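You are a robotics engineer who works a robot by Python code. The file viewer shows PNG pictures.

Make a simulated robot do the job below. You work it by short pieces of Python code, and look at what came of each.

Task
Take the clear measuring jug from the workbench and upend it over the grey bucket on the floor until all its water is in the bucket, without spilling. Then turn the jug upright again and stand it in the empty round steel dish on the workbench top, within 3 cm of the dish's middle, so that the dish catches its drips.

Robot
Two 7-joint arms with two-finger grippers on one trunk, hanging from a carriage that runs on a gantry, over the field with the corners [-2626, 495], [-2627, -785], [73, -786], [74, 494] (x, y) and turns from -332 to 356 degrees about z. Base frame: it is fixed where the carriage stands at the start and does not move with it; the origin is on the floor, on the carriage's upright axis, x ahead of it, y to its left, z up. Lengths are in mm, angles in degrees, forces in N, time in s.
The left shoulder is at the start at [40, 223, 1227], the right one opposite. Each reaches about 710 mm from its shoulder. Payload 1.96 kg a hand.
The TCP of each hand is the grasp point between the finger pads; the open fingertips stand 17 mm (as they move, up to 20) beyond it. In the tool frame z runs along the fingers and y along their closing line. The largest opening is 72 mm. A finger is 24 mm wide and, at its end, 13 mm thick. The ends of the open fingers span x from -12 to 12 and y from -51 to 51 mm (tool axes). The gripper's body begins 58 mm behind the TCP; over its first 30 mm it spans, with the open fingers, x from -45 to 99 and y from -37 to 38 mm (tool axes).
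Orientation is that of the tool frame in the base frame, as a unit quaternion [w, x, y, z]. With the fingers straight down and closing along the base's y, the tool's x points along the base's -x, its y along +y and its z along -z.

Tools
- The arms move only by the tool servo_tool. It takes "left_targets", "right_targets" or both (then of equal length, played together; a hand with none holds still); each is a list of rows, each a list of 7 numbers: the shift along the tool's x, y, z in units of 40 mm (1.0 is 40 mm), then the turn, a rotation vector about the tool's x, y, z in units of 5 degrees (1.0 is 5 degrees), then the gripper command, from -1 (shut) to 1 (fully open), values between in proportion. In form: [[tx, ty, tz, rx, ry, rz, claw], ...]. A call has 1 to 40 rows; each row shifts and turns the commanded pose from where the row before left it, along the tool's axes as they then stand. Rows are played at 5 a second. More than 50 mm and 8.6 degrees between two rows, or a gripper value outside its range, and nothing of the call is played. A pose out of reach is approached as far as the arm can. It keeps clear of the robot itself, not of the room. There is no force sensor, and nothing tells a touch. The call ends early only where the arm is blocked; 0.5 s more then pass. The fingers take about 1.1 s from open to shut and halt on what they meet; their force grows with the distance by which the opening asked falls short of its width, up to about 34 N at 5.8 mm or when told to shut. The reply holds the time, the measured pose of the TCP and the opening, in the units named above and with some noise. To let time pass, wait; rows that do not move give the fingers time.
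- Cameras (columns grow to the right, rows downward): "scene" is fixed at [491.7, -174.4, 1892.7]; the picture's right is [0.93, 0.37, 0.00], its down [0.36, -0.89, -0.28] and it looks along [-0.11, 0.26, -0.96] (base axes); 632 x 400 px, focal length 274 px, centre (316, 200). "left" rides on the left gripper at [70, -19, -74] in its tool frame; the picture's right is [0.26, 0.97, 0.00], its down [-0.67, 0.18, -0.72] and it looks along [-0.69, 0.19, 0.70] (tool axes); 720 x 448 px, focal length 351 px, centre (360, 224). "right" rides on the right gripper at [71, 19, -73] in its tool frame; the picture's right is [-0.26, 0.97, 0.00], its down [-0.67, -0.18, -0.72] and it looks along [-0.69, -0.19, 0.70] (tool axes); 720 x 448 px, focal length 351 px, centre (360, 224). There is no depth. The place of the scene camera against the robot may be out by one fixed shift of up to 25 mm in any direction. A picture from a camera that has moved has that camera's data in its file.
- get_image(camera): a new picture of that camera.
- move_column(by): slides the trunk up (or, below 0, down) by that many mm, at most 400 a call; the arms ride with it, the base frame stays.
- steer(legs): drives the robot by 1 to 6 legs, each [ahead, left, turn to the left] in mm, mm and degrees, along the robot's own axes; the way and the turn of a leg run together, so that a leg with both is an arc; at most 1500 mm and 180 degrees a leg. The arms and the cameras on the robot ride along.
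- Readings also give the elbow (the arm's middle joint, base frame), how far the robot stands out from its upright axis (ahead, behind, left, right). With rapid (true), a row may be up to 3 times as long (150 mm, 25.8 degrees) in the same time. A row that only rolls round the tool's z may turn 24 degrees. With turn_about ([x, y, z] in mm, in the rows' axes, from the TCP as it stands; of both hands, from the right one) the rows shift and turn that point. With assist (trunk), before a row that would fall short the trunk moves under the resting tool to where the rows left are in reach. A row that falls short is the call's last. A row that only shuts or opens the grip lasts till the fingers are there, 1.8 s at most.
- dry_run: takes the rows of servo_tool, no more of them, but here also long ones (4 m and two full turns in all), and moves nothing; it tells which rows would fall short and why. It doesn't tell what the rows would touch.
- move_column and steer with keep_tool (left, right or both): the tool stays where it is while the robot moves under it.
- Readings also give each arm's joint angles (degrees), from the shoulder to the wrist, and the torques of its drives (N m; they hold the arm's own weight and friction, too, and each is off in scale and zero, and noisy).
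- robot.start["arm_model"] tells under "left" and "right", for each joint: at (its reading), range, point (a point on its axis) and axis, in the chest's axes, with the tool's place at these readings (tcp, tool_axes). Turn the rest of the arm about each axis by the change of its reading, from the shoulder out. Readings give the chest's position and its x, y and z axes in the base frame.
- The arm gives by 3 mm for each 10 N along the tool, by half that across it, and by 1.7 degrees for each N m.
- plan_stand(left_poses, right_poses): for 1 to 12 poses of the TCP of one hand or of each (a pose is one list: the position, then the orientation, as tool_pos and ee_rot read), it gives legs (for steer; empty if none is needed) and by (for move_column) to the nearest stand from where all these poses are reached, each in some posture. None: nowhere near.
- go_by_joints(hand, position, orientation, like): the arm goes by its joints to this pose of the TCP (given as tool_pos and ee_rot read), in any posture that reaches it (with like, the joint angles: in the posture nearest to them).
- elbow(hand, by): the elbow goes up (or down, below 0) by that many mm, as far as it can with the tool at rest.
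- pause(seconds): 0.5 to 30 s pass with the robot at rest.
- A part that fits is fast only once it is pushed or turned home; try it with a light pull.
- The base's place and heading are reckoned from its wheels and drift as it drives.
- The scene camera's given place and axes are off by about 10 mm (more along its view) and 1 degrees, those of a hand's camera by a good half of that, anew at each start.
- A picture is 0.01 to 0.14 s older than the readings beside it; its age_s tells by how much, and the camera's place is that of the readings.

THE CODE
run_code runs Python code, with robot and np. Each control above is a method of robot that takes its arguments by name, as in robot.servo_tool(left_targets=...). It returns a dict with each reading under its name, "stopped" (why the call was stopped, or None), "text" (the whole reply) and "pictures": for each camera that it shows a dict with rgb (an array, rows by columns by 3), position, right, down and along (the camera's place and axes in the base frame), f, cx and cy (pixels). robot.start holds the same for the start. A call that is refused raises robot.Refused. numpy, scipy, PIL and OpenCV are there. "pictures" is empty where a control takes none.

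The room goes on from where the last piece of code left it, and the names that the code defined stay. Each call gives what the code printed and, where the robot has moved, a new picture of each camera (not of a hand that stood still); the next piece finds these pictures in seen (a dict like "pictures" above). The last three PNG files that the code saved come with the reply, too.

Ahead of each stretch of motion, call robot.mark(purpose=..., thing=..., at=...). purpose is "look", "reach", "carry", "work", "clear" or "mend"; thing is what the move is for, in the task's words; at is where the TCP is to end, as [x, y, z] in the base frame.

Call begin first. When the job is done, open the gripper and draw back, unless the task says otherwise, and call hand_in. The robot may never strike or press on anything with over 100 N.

Request:
begin()

```text
The code runs in /workdir/runs/start0.
time_s: 0.0
left_tool_pos: [357.9, 363.9, 1242.8]
left_ee_rot: [0.0, -0.001, 1.0, 0.0]
left_gripper_width: 71.9
left_joint angles: [168.7, 3.3, -26.3, 96.9, -6.6, -71.4, -20.1]
left_joint torques: [7.7, -3.71, 0.09, -5.65, 0.09, -0.02, 0.12]
left_elbow: [115.4, 249.3, 1477.4]
right_tool_pos: [367.6, -8.1, 1185.9]
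right_ee_rot: [0.0, -0.001, 1.0, 0.001]
right_gripper_width: 72.1
right_joint angles: [149.9, -5.8, 49.7, 87.9, 42.1, -60.9, 8.8]
right_joint torques: [10.17, 5.31, 1.78, -5.06, -0.01, -0.05, -0.07]
right_elbow: [182.6, -176.0, 1438.0]
trunk travel left (down, up): [-550.0, 290.0]
robot x, y, heading: [2.6, -0.3, -0.0]
stands out: [413.0, 94.0, 416.0, 281.0]
chest position: [-0.1, 1.0, 1227.6]
chest axes: [[1.0, 0.0, 0.0], [0.0, 1.0, 0.0], [0.0, 0.0, 1.0]]
at 0 s; pictures: scene, right, left
```

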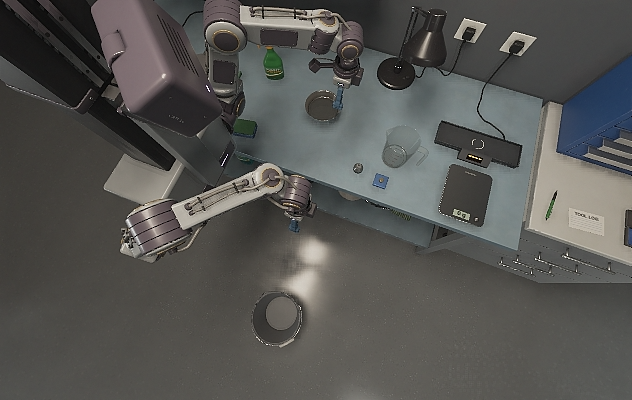

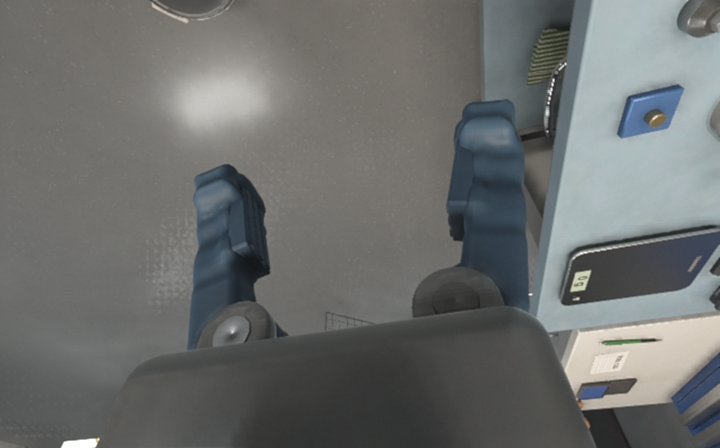

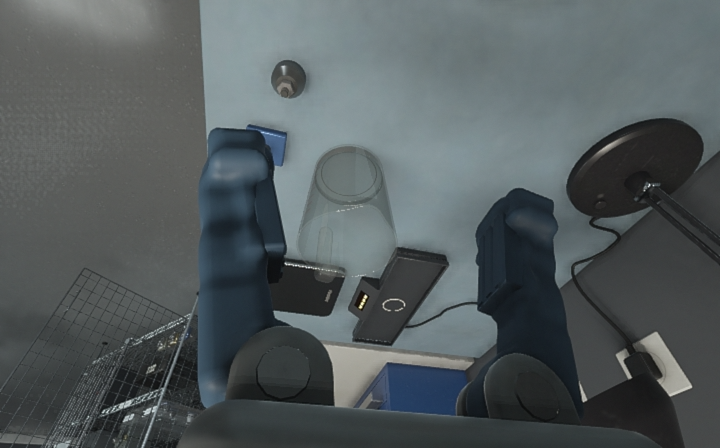

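```python
import numpy as np, cv2
from PIL import Image
S=robot.start
print(S.keys())
for k,p in S['pictures'].items():
    print(k,{a:b for a,b in p.items() if a!='rgb'})
print(S['arm_model'])
print(S['text'])
def crop(p,box,s,name):
    im=Image.fromarray(np.asarray(p['rgb']).astype(np.uint8)).crop(box)
    im=im.resize((im.width*s,im.height*s),Image.BICUBIC); im.save(name)
P=S['pictures']
crop(P['scene'],(290,70,470,210),6,'a.png')
crop(P['left'],(240,40,460,320),4,'b.png')
crop(P['scene'],(230,270,330,370),8,'c.png')
```

```text
dict_keys(['stopped', 'text', 'time_s', 'left_tool_pos', 'left_ee_rot', 'left_gripper_width', 'left_joint angles', 'left_joint torques', 'left_elbow', 'right_tool_pos', 'right_ee_rot', 'right_gripper_width', 'right_joint angles', 'right_joint torques', 'right_elbow', 'trunk travel left (down, up)', 'robot x, y, heading', 'stands out', 'chest position', 'chest axes', 'pictures', 'arm_model'])
scene {'position': array([ 491.7, -174.4, 1892.7]), 'right': array([0.9273, 0.3744, 0.    ]), 'down': array([ 0.359 , -0.8892, -0.2835]), 'along': array([-0.1061,  0.2629, -0.959 ]), 'f': 273.6, 'cx': 316.0, 'cy': 200.0, 'age_s': 0.116}
right {'position': array([ 296.7,   11.6, 1256.9]), 'right': array([2.605e-01, 9.654e-01, 9.000e-04]), 'down': array([ 0.6731, -0.1823,  0.7168]), 'along': array([ 0.6922, -0.1861, -0.6973]), 'f': 351.3, 'cx': 360.0, 'cy': 224.0, 'age_s': 0.105}
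left {'position': array([ 287.2,  345.6, 1317.9]), 'right': array([-0.2629,  0.9649,  0.0012]), 'down': array([0.6758, 0.1832, 0.7139]), 'along': array([ 0.6886,  0.1885, -0.7002]), 'f': 351.3, 'cx': 360.0, 'cy': 224.0, 'age_s': 0.113}
{'left': {'at': [168.67, 3.28, -26.32, 96.88, -6.62, -71.39, -20.15], 'range': [[-66.0, 170.0], [-23.0, 147.0], [-147.0, 147.0], [2.0, 144.0], [-84.0, 84.0], [-115.0, 115.0], [-172.0, 172.0]], 'point': [[40.0, 157.9, 0.0], [40.0, 222.7, 0.0], [55.3, 227.2, 76.5], [115.4, 249.9, 249.5], [295.9, 341.2, 211.2], [357.7, 363.8, 189.1], [357.7, 363.8, 134.1]], 'axis': [[0.0, -1.0, 0.0], [-0.9805, 0.0, 0.1965], [-0.1962, -0.0572, -0.9789], [-0.4447, 0.8949, 0.0368], [0.2995, 0.1098, 0.9478], [0.3444, -0.9388, 0.0], [0.0, -0.0001, 1.0]], 'slides': [False, False, False, False, False, False, False], 'tcp': [357.7, 363.8, 16.1], 'tool_axes': [[-1.0, 0.0, 0.0], [0.0, 1.0, 0.0001], [0.0, 0.0001, -1.0]]}, 'right': {'at': [149.9, -5.85, 49.71, 87.9, 42.11, -60.93, 8.77], 'range': [[-66.0, 170.0], [-23.0, 147.0], [-147.0, 147.0], [2.0, 144.0], [-84.0, 84.0], [-115.0, 115.0], [-172.0, 172.0]], 'point': [[40.0, -157.9, 0.0], [40.0, -222.7, 0.0], [79.0, -214.7, 67.3], [184.5, -175.1, 213.4], [307.6, -17.5, 164.3], [367.6, -8.2, 130.6], [367.6, -8.2, 75.6]], 'axis': [[0.0, -1.0, 0.0], [0.8651, 0.0, -0.5015], [0.4989, 0.1019, 0.8606], [-0.693, 0.6433, 0.3255], [-0.4795, -0.0741, -0.8744], [0.1532, -0.9882, -0.0002], [0.0006, 0.0003, -1.0]], 'slides': [False, False, False, False, False, False, False], 'tcp': [367.7, -8.2, -42.4], 'tool_axes': [[-1.0, -0.0007, -0.0006], [-0.0007, 1.0, 0.0003], [0.0006, 0.0003, -1.0]]}}
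time_s: 0.0
left_tool_pos: [357.9, 363.9, 1242.8]
left_ee_rot: [0.0, -0.001, 1.0, 0.0]
left_gripper_width: 71.9
left_joint angles: [168.7, 3.3, -26.3, 96.9, -6.6, -71.4, -20.1]
left_joint torques: [7.7, -3.71, 0.09, -5.65, 0.09, -0.02, 0.12]
left_elbow: [115.4, 249.3, 1477.4]
right_tool_pos: [367.6, -8.1, 1185.9]
right_ee_rot: [0.0, -0.001, 1.0, 0.001]
right_gripper_width: 72.1
right_joint angles: [149.9, -5.8, 49.7, 87.9, 42.1, -60.9, 8.8]
right_joint torques: [10.17, 5.31, 1.78, -5.06, -0.01, -0.05, -0.07]
right_elbow: [182.6, -176.0, 1438.0]
trunk travel left (down, up): [-550.0, 290.0]
robot x, y, heading: [2.6, -0.3, -0.0]
stands out: [413.0, 94.0, 416.0, 281.0]
chest position: [-0.1, 1.0, 1227.6]
chest axes: [[1.0, 0.0, 0.0], [0.0, 1.0, 0.0], [0.0, 0.0, 1.0]]
at 0 s; pictures: a.png, b.png, c.png
```

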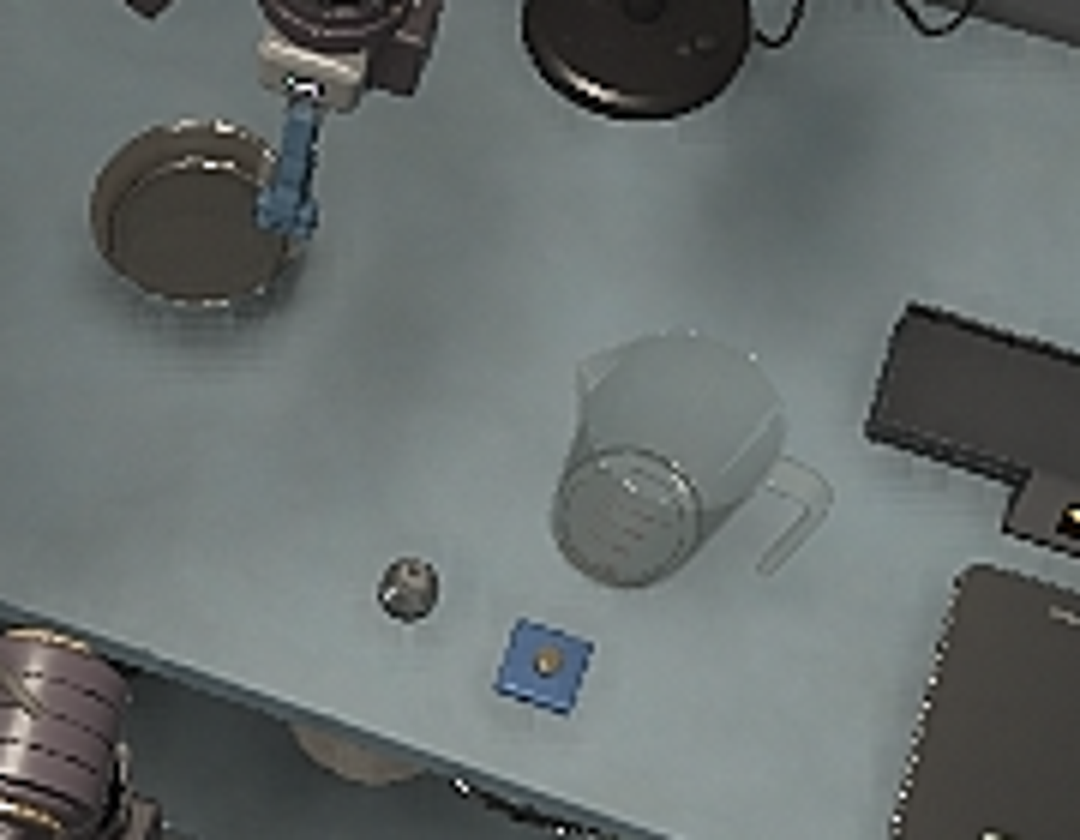

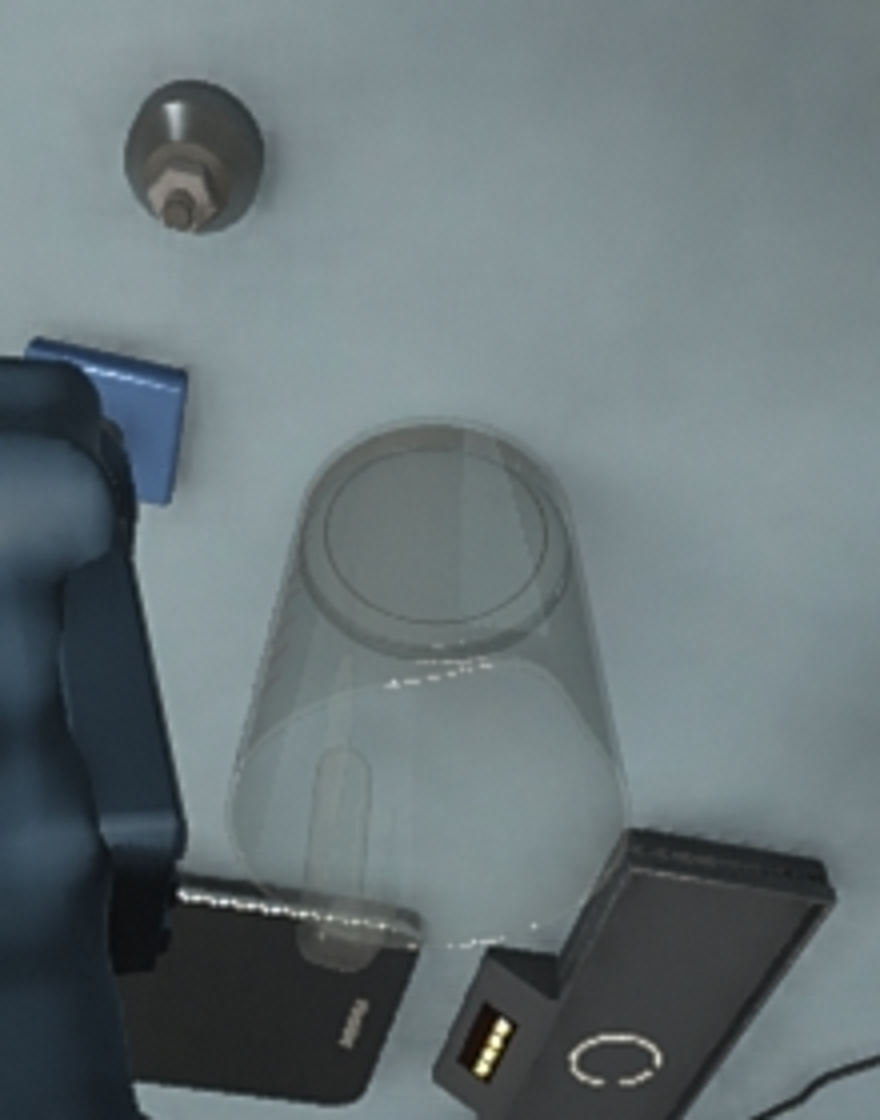

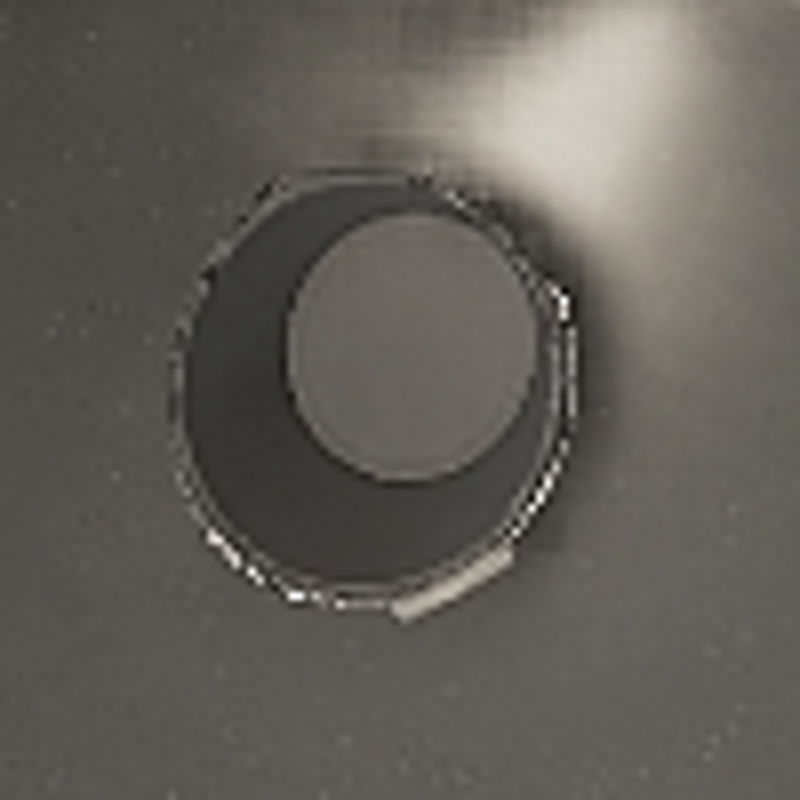

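```python
def ray(p,u,v):
    d=np.array(p['along'])+np.array(p['right'])*(u-p['cx'])/p['f']+np.array(p['down'])*(v-p['cy'])/p['f']
    return np.array(p['position'],float),d/np.linalg.norm(d)
def onz(p,u,v,z):
    o,d=ray(p,u,v); return o+d*(z-o[2])/d[2]
def tri(*obs):
    A=np.zeros((3,3));b=np.zeros(3);R=[]
    for p,u,v in obs:
        o,d=ray(p,u,v);M=np.eye(3)-np.outer(d,d);A+=M;b+=M@o;R.append((o,M))
    x=np.linalg.solve(A,b)
    return x.round(1),[round(float(np.linalg.norm(M@(x-o))),1) for o,M in R]
def proj(p,X):
    d=np.asarray(X,float)-np.array(p['position'])
    z=d@np.array(p['along'])
    return np.stack([p['cx']+p['f']*(d@np.array(p['right']))/z,p['cy']+p['f']*(d@np.array(p['down']))/z],-1)
sa=lambda x,y:(P['scene'],290+x/6-.5,70+y/6-.5)
lb=lambda x,y:(P['left'],240+x/4-.5,40+y/4-.5)
print('bolt top',tri(sa(412,572),lb(178,212)))
print('blue corner',tri(sa(522,620),lb(187,373)))
print('blue corner2',tri(sa(594,648),lb(169,503)))
print('jug bottom',tri(sa(620,525),lb(437,535)))
print('jug top',tri(sa(682,425),lb(430,812)))
print('handle tip',tri(sa(765,572),lb(342,750)))
print('handle corner',tri(sa(825,485),lb(335,965)))
print('dock corner',tri(sa(910,305),lb(835,895)))
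print('dock corner',tri(sa(867,432),lb(632,860)))
print('blue knob',tri(sa(547,660),(P['right'],657,120)))
crop(P['right'],(520,0,720,320),4,'a.png')
crop(P['scene'],(160,0,560,280),3,'b.png')
crop(P['right'],(120,0,280,60),6,'c.png')
```

```text
bolt top (array([489.3, 300.8, 902.7]), [10.8, 10.8])
blue corner (array([566.7, 309. , 870.9]), [8.3, 8.3])
blue corner2 (array([618. , 307.5, 877.7]), [10.9, 10.9])
jug bottom (array([608.2, 406.6, 872.3]), [14.2, 14.2])
jug top (array([ 606. ,  405.1, 1017.3]), [15.5, 15.5])
handle tip (array([701.3, 390.1, 907.2]), [13.3, 13.3])
handle corner (array([ 694. ,  394. , 1019.9]), [12.6, 12.6])
dock corner (array([734.5, 623.1, 909.8]), [15.9, 15.9])
dock corner (array([736.5, 524. , 905. ]), [19.1, 19.1])
blue knob (array([581.1, 276.6, 895.3]), [6.4, 6.4])
at 0 s; pictures: a.png, b.png, c.png
```

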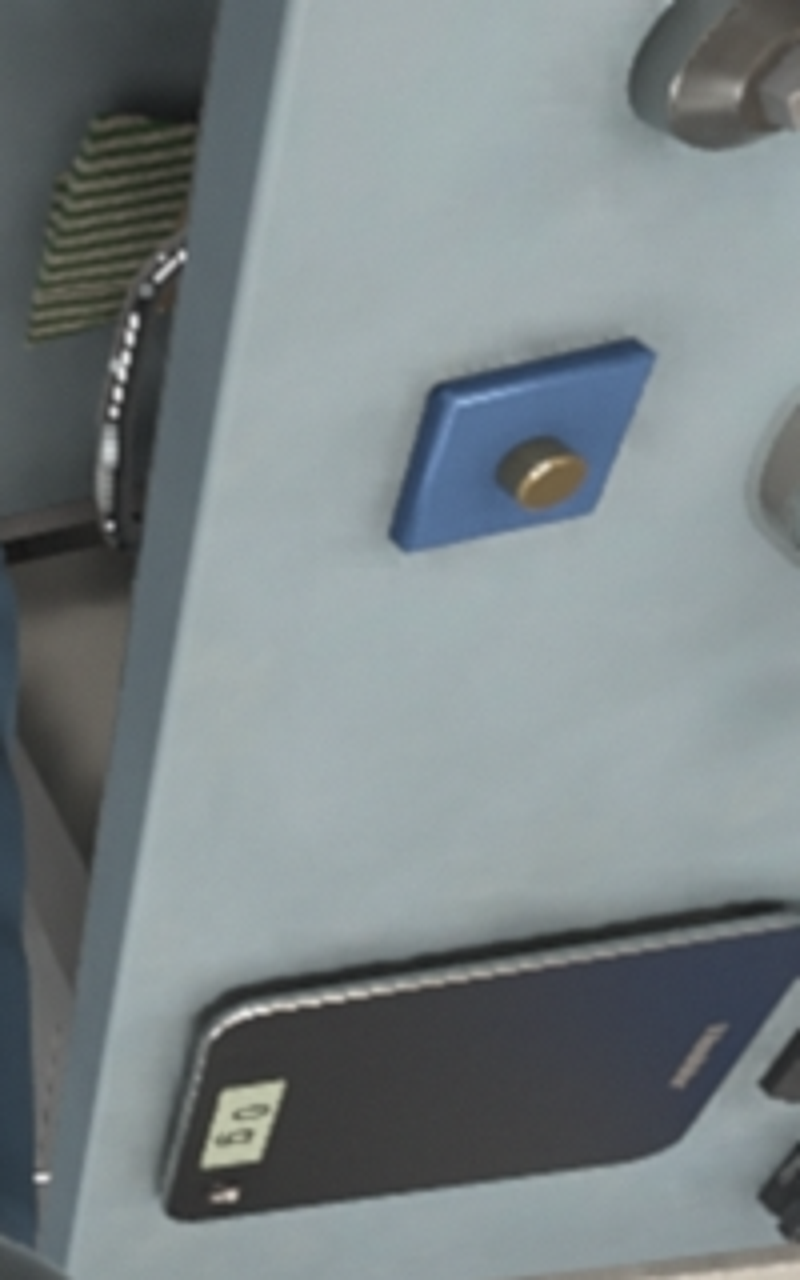

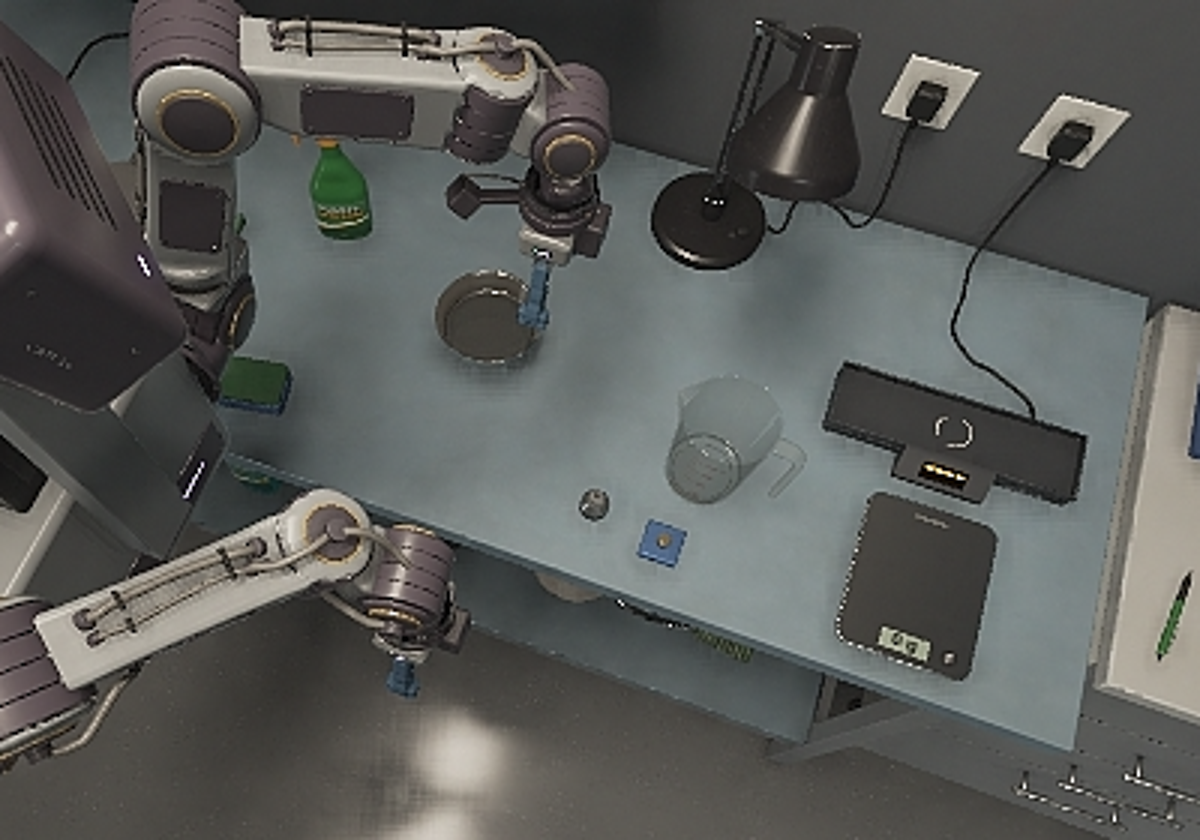

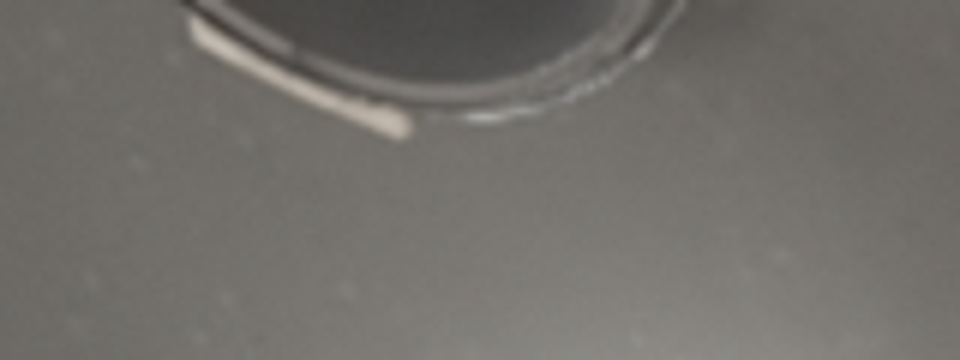

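```python
def cropg(p,box,s,name,pts=None,step=10,gain=None):
    a=np.asarray(p['rgb']).astype(np.uint8)[box[1]:box[3],box[0]:box[2]]
    a=cv2.resize(a,None,fx=s,fy=s,interpolation=cv2.INTER_CUBIC)
    if gain:
        lo,hi=gain; a=np.clip((a.astype(float)-lo)*255/(hi-lo),0,255).astype(np.uint8)
    a=np.ascontiguousarray(a)
    if step:
        for u in range((box[0]//step+1)*step,box[2],step):
            x=int((u-box[0]+.5)*s); cv2.line(a,(x,0),(x,8),(255,255,0),1); cv2.putText(a,str(u),(x-12,20),0,.35,(255,255,0),1)
        for v in range((box[1]//step+1)*step,box[3],step):
            y=int((v-box[1]+.5)*s); cv2.line(a,(0,y),(8,y),(255,255,0),1); cv2.putText(a,str(v),(10,y+4),0,.35,(255,255,0),1)
    if pts is not None:
        for q in np.asarray(pts).reshape(-1,2):
            cv2.circle(a,(int((q[0]-box[0]+.5)*s),int((q[1]-box[1]+.5)*s)),1,(255,0,0),-1)
    Image.fromarray(a).save(name)
cropg(P['scene'],(420,110,540,240),8,'a.png')
cropg(P['left'],(260,230,480,380),5,'b.png')
cropg(P['scene'],(270,70,370,245),6,'c.png',pts=proj(P['scene'],[[357.9,363.9+y,1242.8-17] for y in(-42,42)]+[[367.6,-8.1+y,1185.9-17] for y in(-42,42)]))
```

```text
at 0 s; pictures: a.png, b.png, c.png
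```

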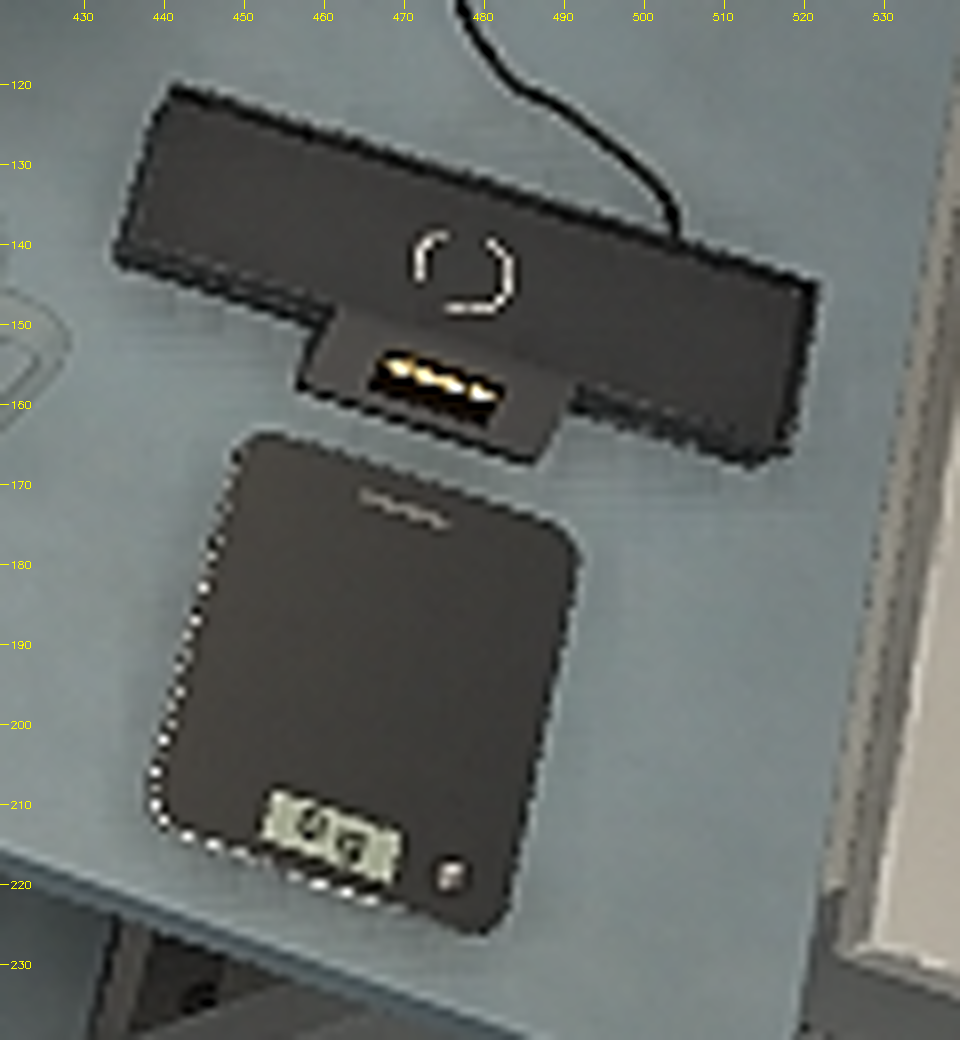

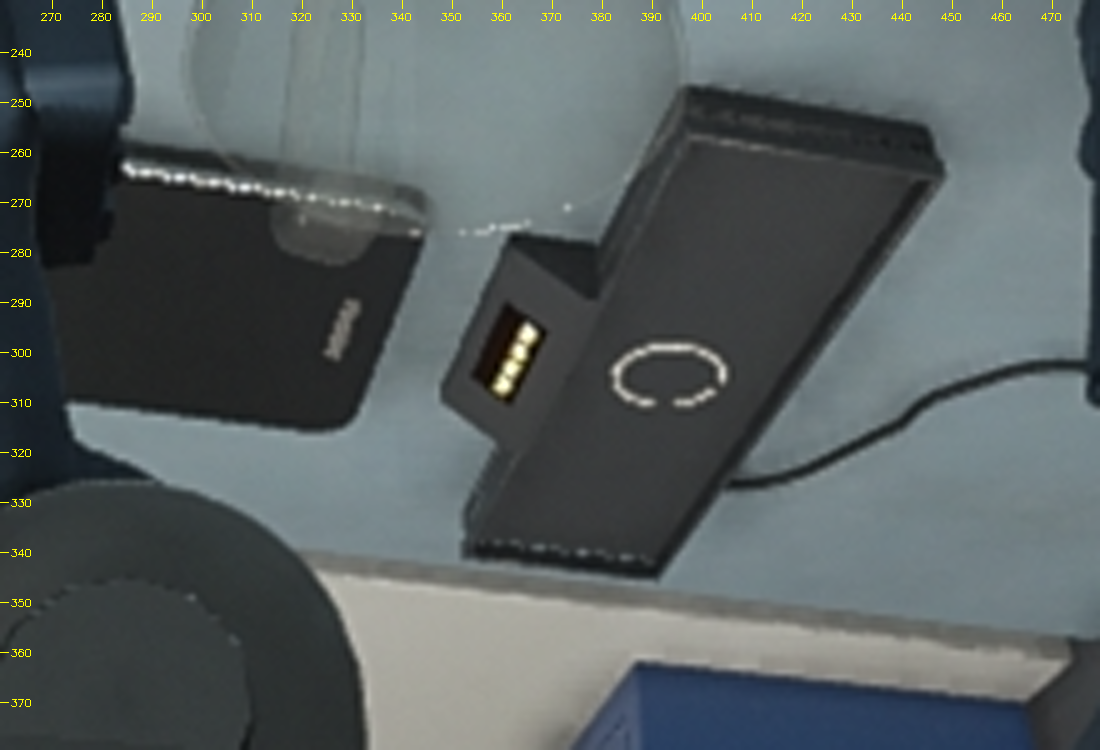

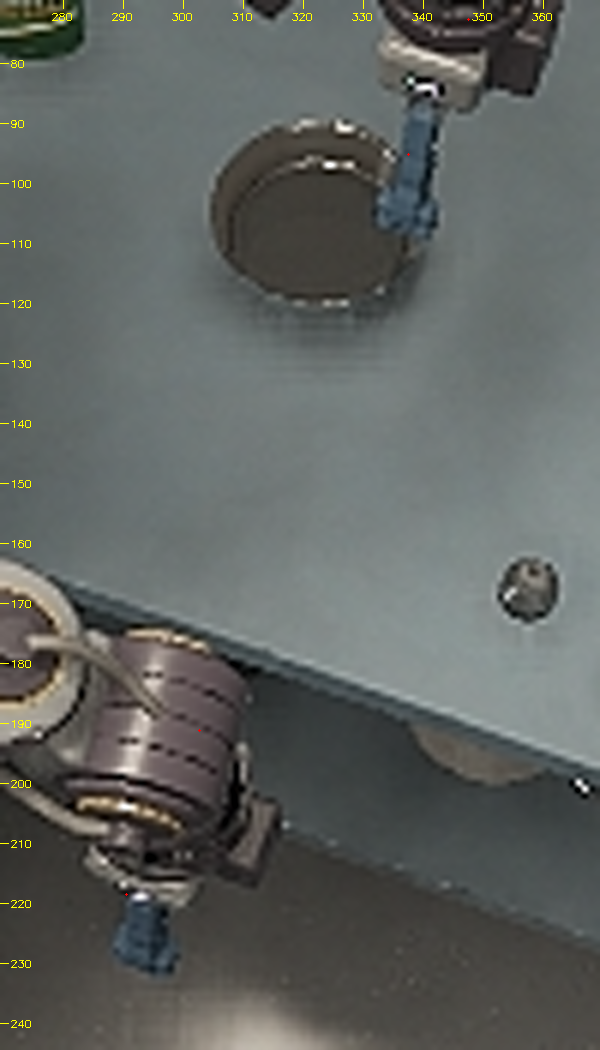

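```python
from scipy.spatial.transform import Rotation as Rot
from scipy.optimize import least_squares
obs={
'ring':{'scene':(477.5,143.5),'left':(393.5,304.5)},
'pins':{'scene':(474.5,157.3),'left':(363,301.3)},
'logo':{'scene':(470,173),'left':(328.3,295.5),'right':(693.8,263.8)},
'btn':{'scene':(475.8,218.7),'right':(575.8,298.3)},
'disp':{'scene':(460.8,214),'right':(580.3,280.5)},
'knob':{'scene':(380.7,179.5),'right':(657.3,119.5)},
'b1':{'scene':(376.5,172.8),'left':(286.3,133),'right':(683.3,87.8)},
'b2':{'scene':(388.5,177.5),'left':(281.8,165.3),'right':(668.3,128.3)},
'b3':{'scene':(384.5,188.5),'right':(621,137.3)},
'bolt':{'scene':(358.2,164.8),'left':(284,92.5)},
'dockfar':{'scene':(521.7,145),'left':(391.5,345)},
'docknear':{'scene':(441,120.2),'left':(448.5,264)},
'bh1':{'scene':(279.3,346),'right':(152,4.8)},
'bh2':{'scene':(293.5,338.7),'right':(187.5,21.2)},
'pen':{'scene':(551.5,205.5),'right':(631,341)},
'lampbase':{'scene':(396,73),'left':(636,167)},
}
def adj(p,c):
    R=Rot.from_rotvec(np.radians(c[3:])).as_matrix()
    q=dict(p); q['position']=np.array(p['position'])+c[:3]
    for k in('right','down','along'): q[k]=R@np.array(p[k])
    return q
names=list(obs); cams=['scene','left','right']
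X0=np.array([tri(*[(P[c],*uv) for c,uv in obs[n].items()])[0] for n in names])
known=[((357.9,363.9-44,1242.8-17),(336.7,107)),((367.6,-8.1-44,1185.9-17),(294.3,229.5))]
def res(x):
    C={c:adj(P[c],x[6*i:6*i+6]) for i,c in enumerate(cams)}
    X=x[18:].reshape(-1,3); r=[]
    for n,Xi in zip(names,X):
        w=0.25 if n in('lampbase','pen') else 1
        for c,uv in obs[n].items(): r+=list(w*(proj(C[c],Xi)-uv)/0.7)
    for Xk,uv in known: r+=list((proj(C['scene'],Xk)-uv)/2.5)
    r+=list(x[0:3]/16)+list(x[3:6]/0.7)
    for i in(1,2): r+=list(x[6*i:6*i+3]/3.5)+list(x[6*i+3:6*i+6]/0.4)
    return np.array(r)
sol=least_squares(res,np.r_[np.zeros(18),X0.ravel()])
print(sol.cost, sol.x[:18].reshape(3,6).round(2))
for n,X in zip(names,sol.x[18:].reshape(-1,3)): print(n,X.round(1))
print(sol.fun.round(1))
C={c:adj(P[c],sol.x[6*i:6*i+6]) for i,c in enumerate(cams)}
sa=lambda x,y:(C['scene'],290+x/6-.5,70+y/6-.5)
lb=lambda x,y:(C['left'],240+x/4-.5,40+y/4-.5)
print('jug bottom',tri(sa(620,525),lb(437,535)))
print('jug top',tri(sa(682,425),lb(430,812)))
print('handle tip',tri(sa(765,572),lb(342,750)))
print('handle corner',tri(sa(825,485),lb(335,965)))
cropg(P['scene'],(375,118,435,175),16,'a.png',gain=(70,170),step=5)
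cropg(P['left'],(290,138,405,290),7,'b.png',gain=(70,170))
```

```text
10.2707783952142 [[-1.109e+01  8.220e+00  2.030e+01  3.900e-01  1.800e-01 -9.400e-01]
 [-3.900e-01 -9.700e-01 -3.570e+00 -2.100e-01  5.600e-01 -1.000e-02]
 [-9.900e-01  2.200e+00  3.520e+00  5.000e-01 -4.600e-01  3.100e-01]]
ring [904.5 588.  899.8]
pins [904.1 519.3 903.4]
logo [902.2 444.1 902.5]
btn [959.2 266.  905.1]
disp [904.  265.9 901.5]
knob [577.9 288.6 906.5]
b1 [553.3 314.  892.3]
b2 [604.2 314.3 894.9]
b3 [604.3 264.5 892.5]
bolt [477.5 307.9 930.1]
dockfar [1071.7  640.2  906.6]
docknear [735.9 636.  908.1]
bh1 [ 411.4 -546.8  243. ]
bh2 [ 468.8 -487.8  232.9]
pen [1230.6  437.2  888.9]
lampbase [491.  856.1 853.7]
[ 0.  -0.1 -0.  -0.   0.1 -0.2 -0.1 -0.1  0.2  0.3 -0.  -0.5  0.2  0.3
 -0.1  0.3  0.1 -0.  -0.   0.1  0.  -0.   0.   0.2  0.  -0.  -0.9  0.7
 -0.1  1.  -0.1 -0.6 -0.3 -0.4  0.3 -0.5 -0.   0.6  0.  -0.  -0.   0.
  1.  -0.5 -0.1 -0.3 -0.1  0.1  0.1  0.1  0.1 -0.2 -0.1 -0.1  0.2 -0.
 -0.1 -0.  -0.2  0.   0.1  0.   0.  -0.5 -0.2  0.   0.  -0.2 -0.1 -0.
 -0.1 -0.5 -0.6 -0.8 -0.7  0.5  1.3  0.6  0.3 -1.3 -0.1 -0.3 -1.  -0.5
  1.4 -0.  -0.3  0.6  1.   1.2 -1.2  0.8]
jug bottom (array([597.6, 411.2, 887.8]), [1.1, 1.1])
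jug top (array([ 598.2,  411.9, 1025.8]), [1.7, 1.7])
handle tip (array([693. , 396.5, 915. ]), [0.1, 0.1])
handle corner (array([ 688.2,  401.6, 1024.4]), [1.0, 1.0])
at 0 s; pictures: a.png, b.png
```

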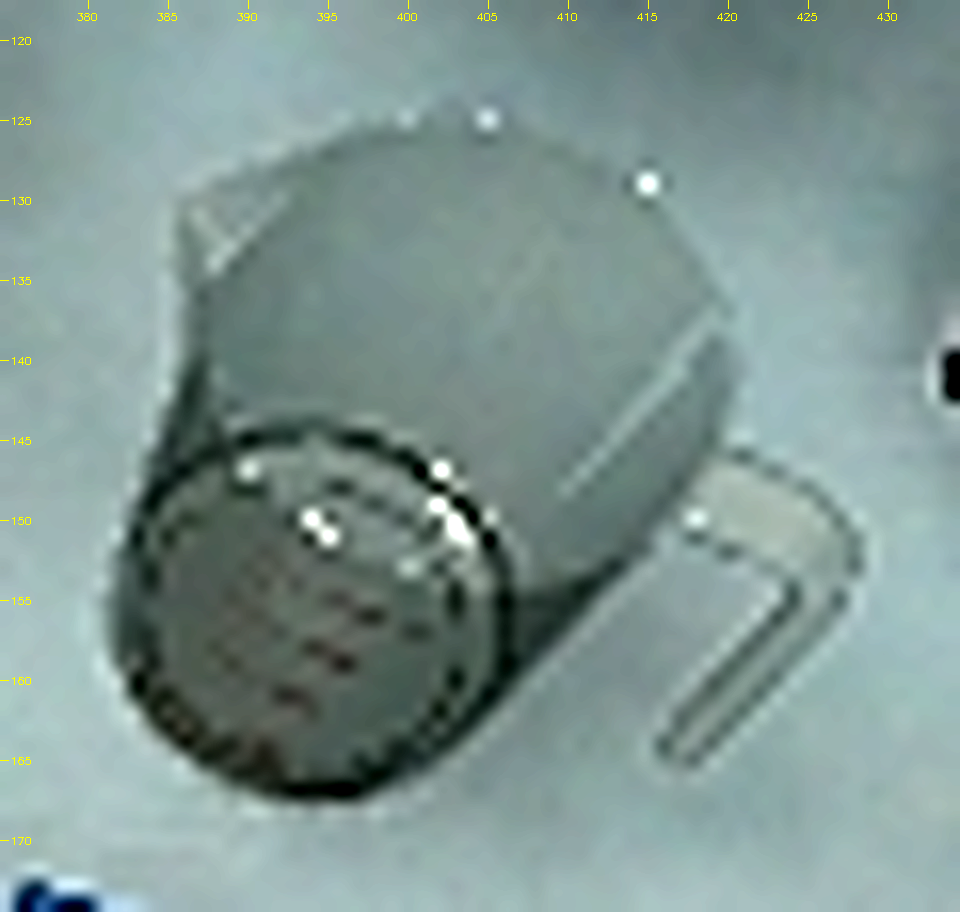

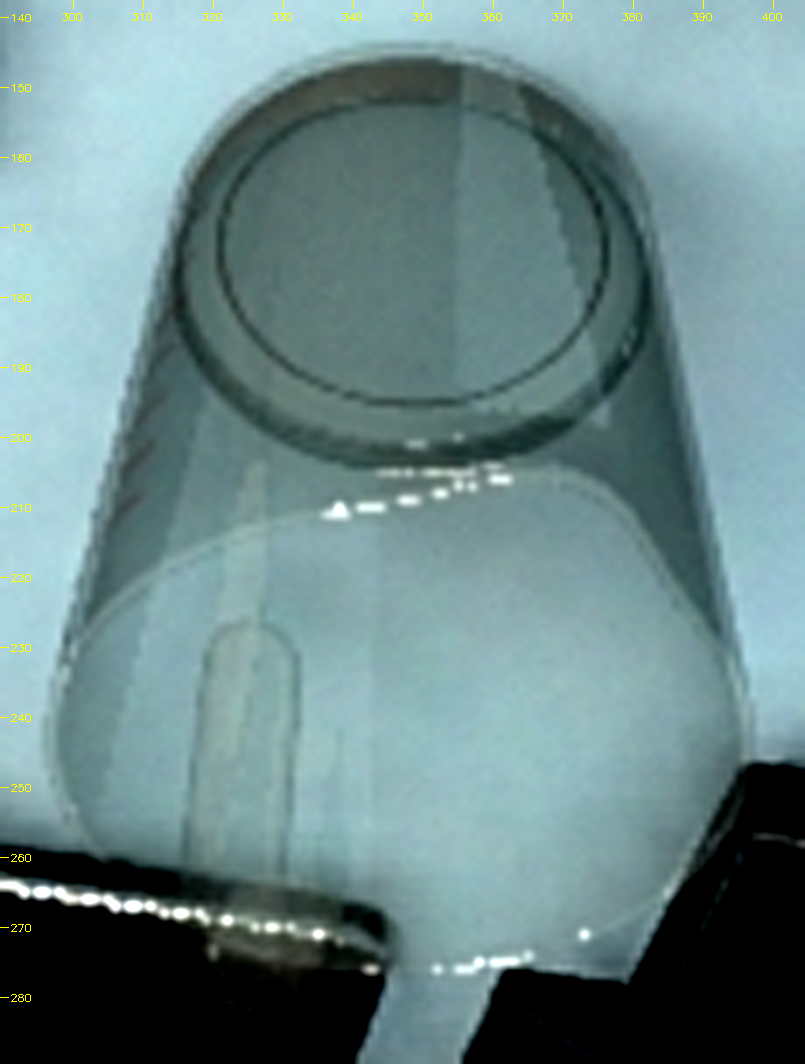

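```python
def fitc(pts,z=None,x0=None):
    # pts: list of (cam,u,v); horizontal circle
    def r(x):
        zz=x[3] if z is None else z
        return [np.linalg.norm(onz(c,u,v,zz)[:2]-x[:2])-x[2] for c,u,v in pts]
    a=np.mean([onz(c,u,v,z if z is not None else x0)[:2] for c,u,v in pts],0)
    s=least_squares(r,np.r_[a,50] if z is not None else np.r_[a,50,x0])
    return s.x.round(1),np.round(np.sqrt(np.mean(s.fun**2)),1)
A=lambda x,y:(C['scene'],375+x/16-.5,118+y/16-.5)
B=lambda x,y:(C['left'],290+x/7-.5,138+y/7-.5)
rim=[A(330,138),A(408,118),A(488,118),A(648,184),A(725,310),A(740,380),A(695,500),A(195,340)]+[B(47,720),B(62,660),B(150,568),B(250,522),B(752,740),B(715,850),B(567,935),B(470,967),B(370,967),B(95,850)]
print('rim',fitc(rim,x0=1020))
wat=[A(310,432),A(505,610),A(440,480),A(160,510),A(130,620),A(320,790),A(450,730)]+[B(178,280),B(648,290),B(410,465),B(410,62),B(250,405),B(570,420)]
print('water',fitc(wat,x0=900))
inner=[B(218,245),B(606,250),B(412,100),B(412,405)]+[A(455,610),A(148,570),A(330,482)]
print('inner',fitc(inner,x0=890))
print('spout',tri(A(178,203),B(590,472)))
for z in(915,925): print('tip',z,onz(*A(678,755),z),onz(*B(250,630),z))
print('handle w',onz(*B(200,700),945),onz(*B(297,700),945))
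print('handle out',onz(*A(850,590),1005),onz(*A(795,595),1005),onz(*A(700,760),925),onz(*A(655,745),925))
D=lambda x,y:(C['scene'],270+x/6-.5,70+y/6-.5)
dish=[D(210,212),D(225,165),D(265,132),D(320,119),D(370,135),D(230,265),D(275,297),D(330,304),D(385,288),D(415,250)]
for z in(905,915,925): print('dish rim',z,fitc(dish,z))
dishb=[D(228,225),D(245,190),D(280,167),D(325,160),D(365,172)]
print('dish bottom',fitc(dishb,884))
K=lambda x,y:(C['scene'],230+x/8-.5,270+y/8-.5)
Rr=lambda x,y:(C['right'],120+x/6-.5,y/6-.5)
br=[K(183,390),K(215,280),K(290,200),K(380,180),K(470,210),K(540,290),K(558,380),K(520,510),K(440,570),K(350,590),K(260,560),K(205,490)]
print('bucket rim',fitc(br+[Rr(230,5),Rr(330,70),Rr(440,92),Rr(560,70),Rr(630,15)],x0=260))
print('bucket bottom',fitc([K(287,345),K(540,345),K(415,212),K(410,482)],5))
for uv in[(240,152),(350,195),(517,249),(542,99),(365,49)]: print('bench',onz(C['scene'],*uv,880).round())
print('lamp base',onz(C['scene'],396,73,895).round())
print('bottle',onz(C['scene'],275,76,880).round(),'sponge',onz(C['scene'],245,128,900).round())
cropg(P['scene'],(0,0,300,280),4,'a.png',step=20)
cropg(P['scene'],(295,80,350,130),16,'b.png',step=5,gain=(30,170))
cropg(P['left'],(480,90,720,448),3,'c.png',step=20,gain=(0,150))
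```

```text
rim (array([ 597.9,  411.9,   59.9, 1033. ]), np.float64(1.2))
water (array([598.8, 412.6,  49.6, 898.8]), np.float64(2.0))
inner (array([596.7, 411.1,  40.3, 893.8]), np.float64(0.5))
spout (array([ 526.2,  424.5, 1031.7]), [1.2, 1.2])
tip 915 [692.376433   396.87154236 915.        ] [694.12570041 397.12947549 915.        ]
tip 925 [690.25455347 391.22977515 925.        ] [683.92570075 395.81470261 925.        ]
handle w [688.10817943 386.84150398 945.        ] [682.48577677 407.50125181 945.        ]
handle out [ 699.3119634   400.00100497 1005.        ] [ 687.91032226  394.27170241 1005.        ] [695.63786843 391.86995933 925.        ] [684.2901189  391.79891593 925.        ]
dish rim 905 (array([242.1, 529.6,  77.2]), np.float64(1.0))
dish rim 915 (array([244.5, 522.7,  76.5]), np.float64(1.0))
dish rim 925 (array([246.8, 515.8,  75.7]), np.float64(1.0))
dish bottom (array([244.6, 523.9,  65.9]), np.float64(0.2))
bucket rim (array([ 332.9, -420.7,  133.8,  234.7]), np.float64(1.6))
bucket bottom (array([ 335.1, -418. ,  102. ]), np.float64(0.4))
bench [ -3. 208. 880.]
bench [486. 194. 880.]
bench [1138.  218.  880.]
bench [1136.  925.  880.]
bench [316. 908. 880.]
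lamp base [492. 813. 895.]
bottle [-20. 613. 880.] sponge [-23. 309. 900.]
at 0 s; pictures: a.png, b.png, c.png
```

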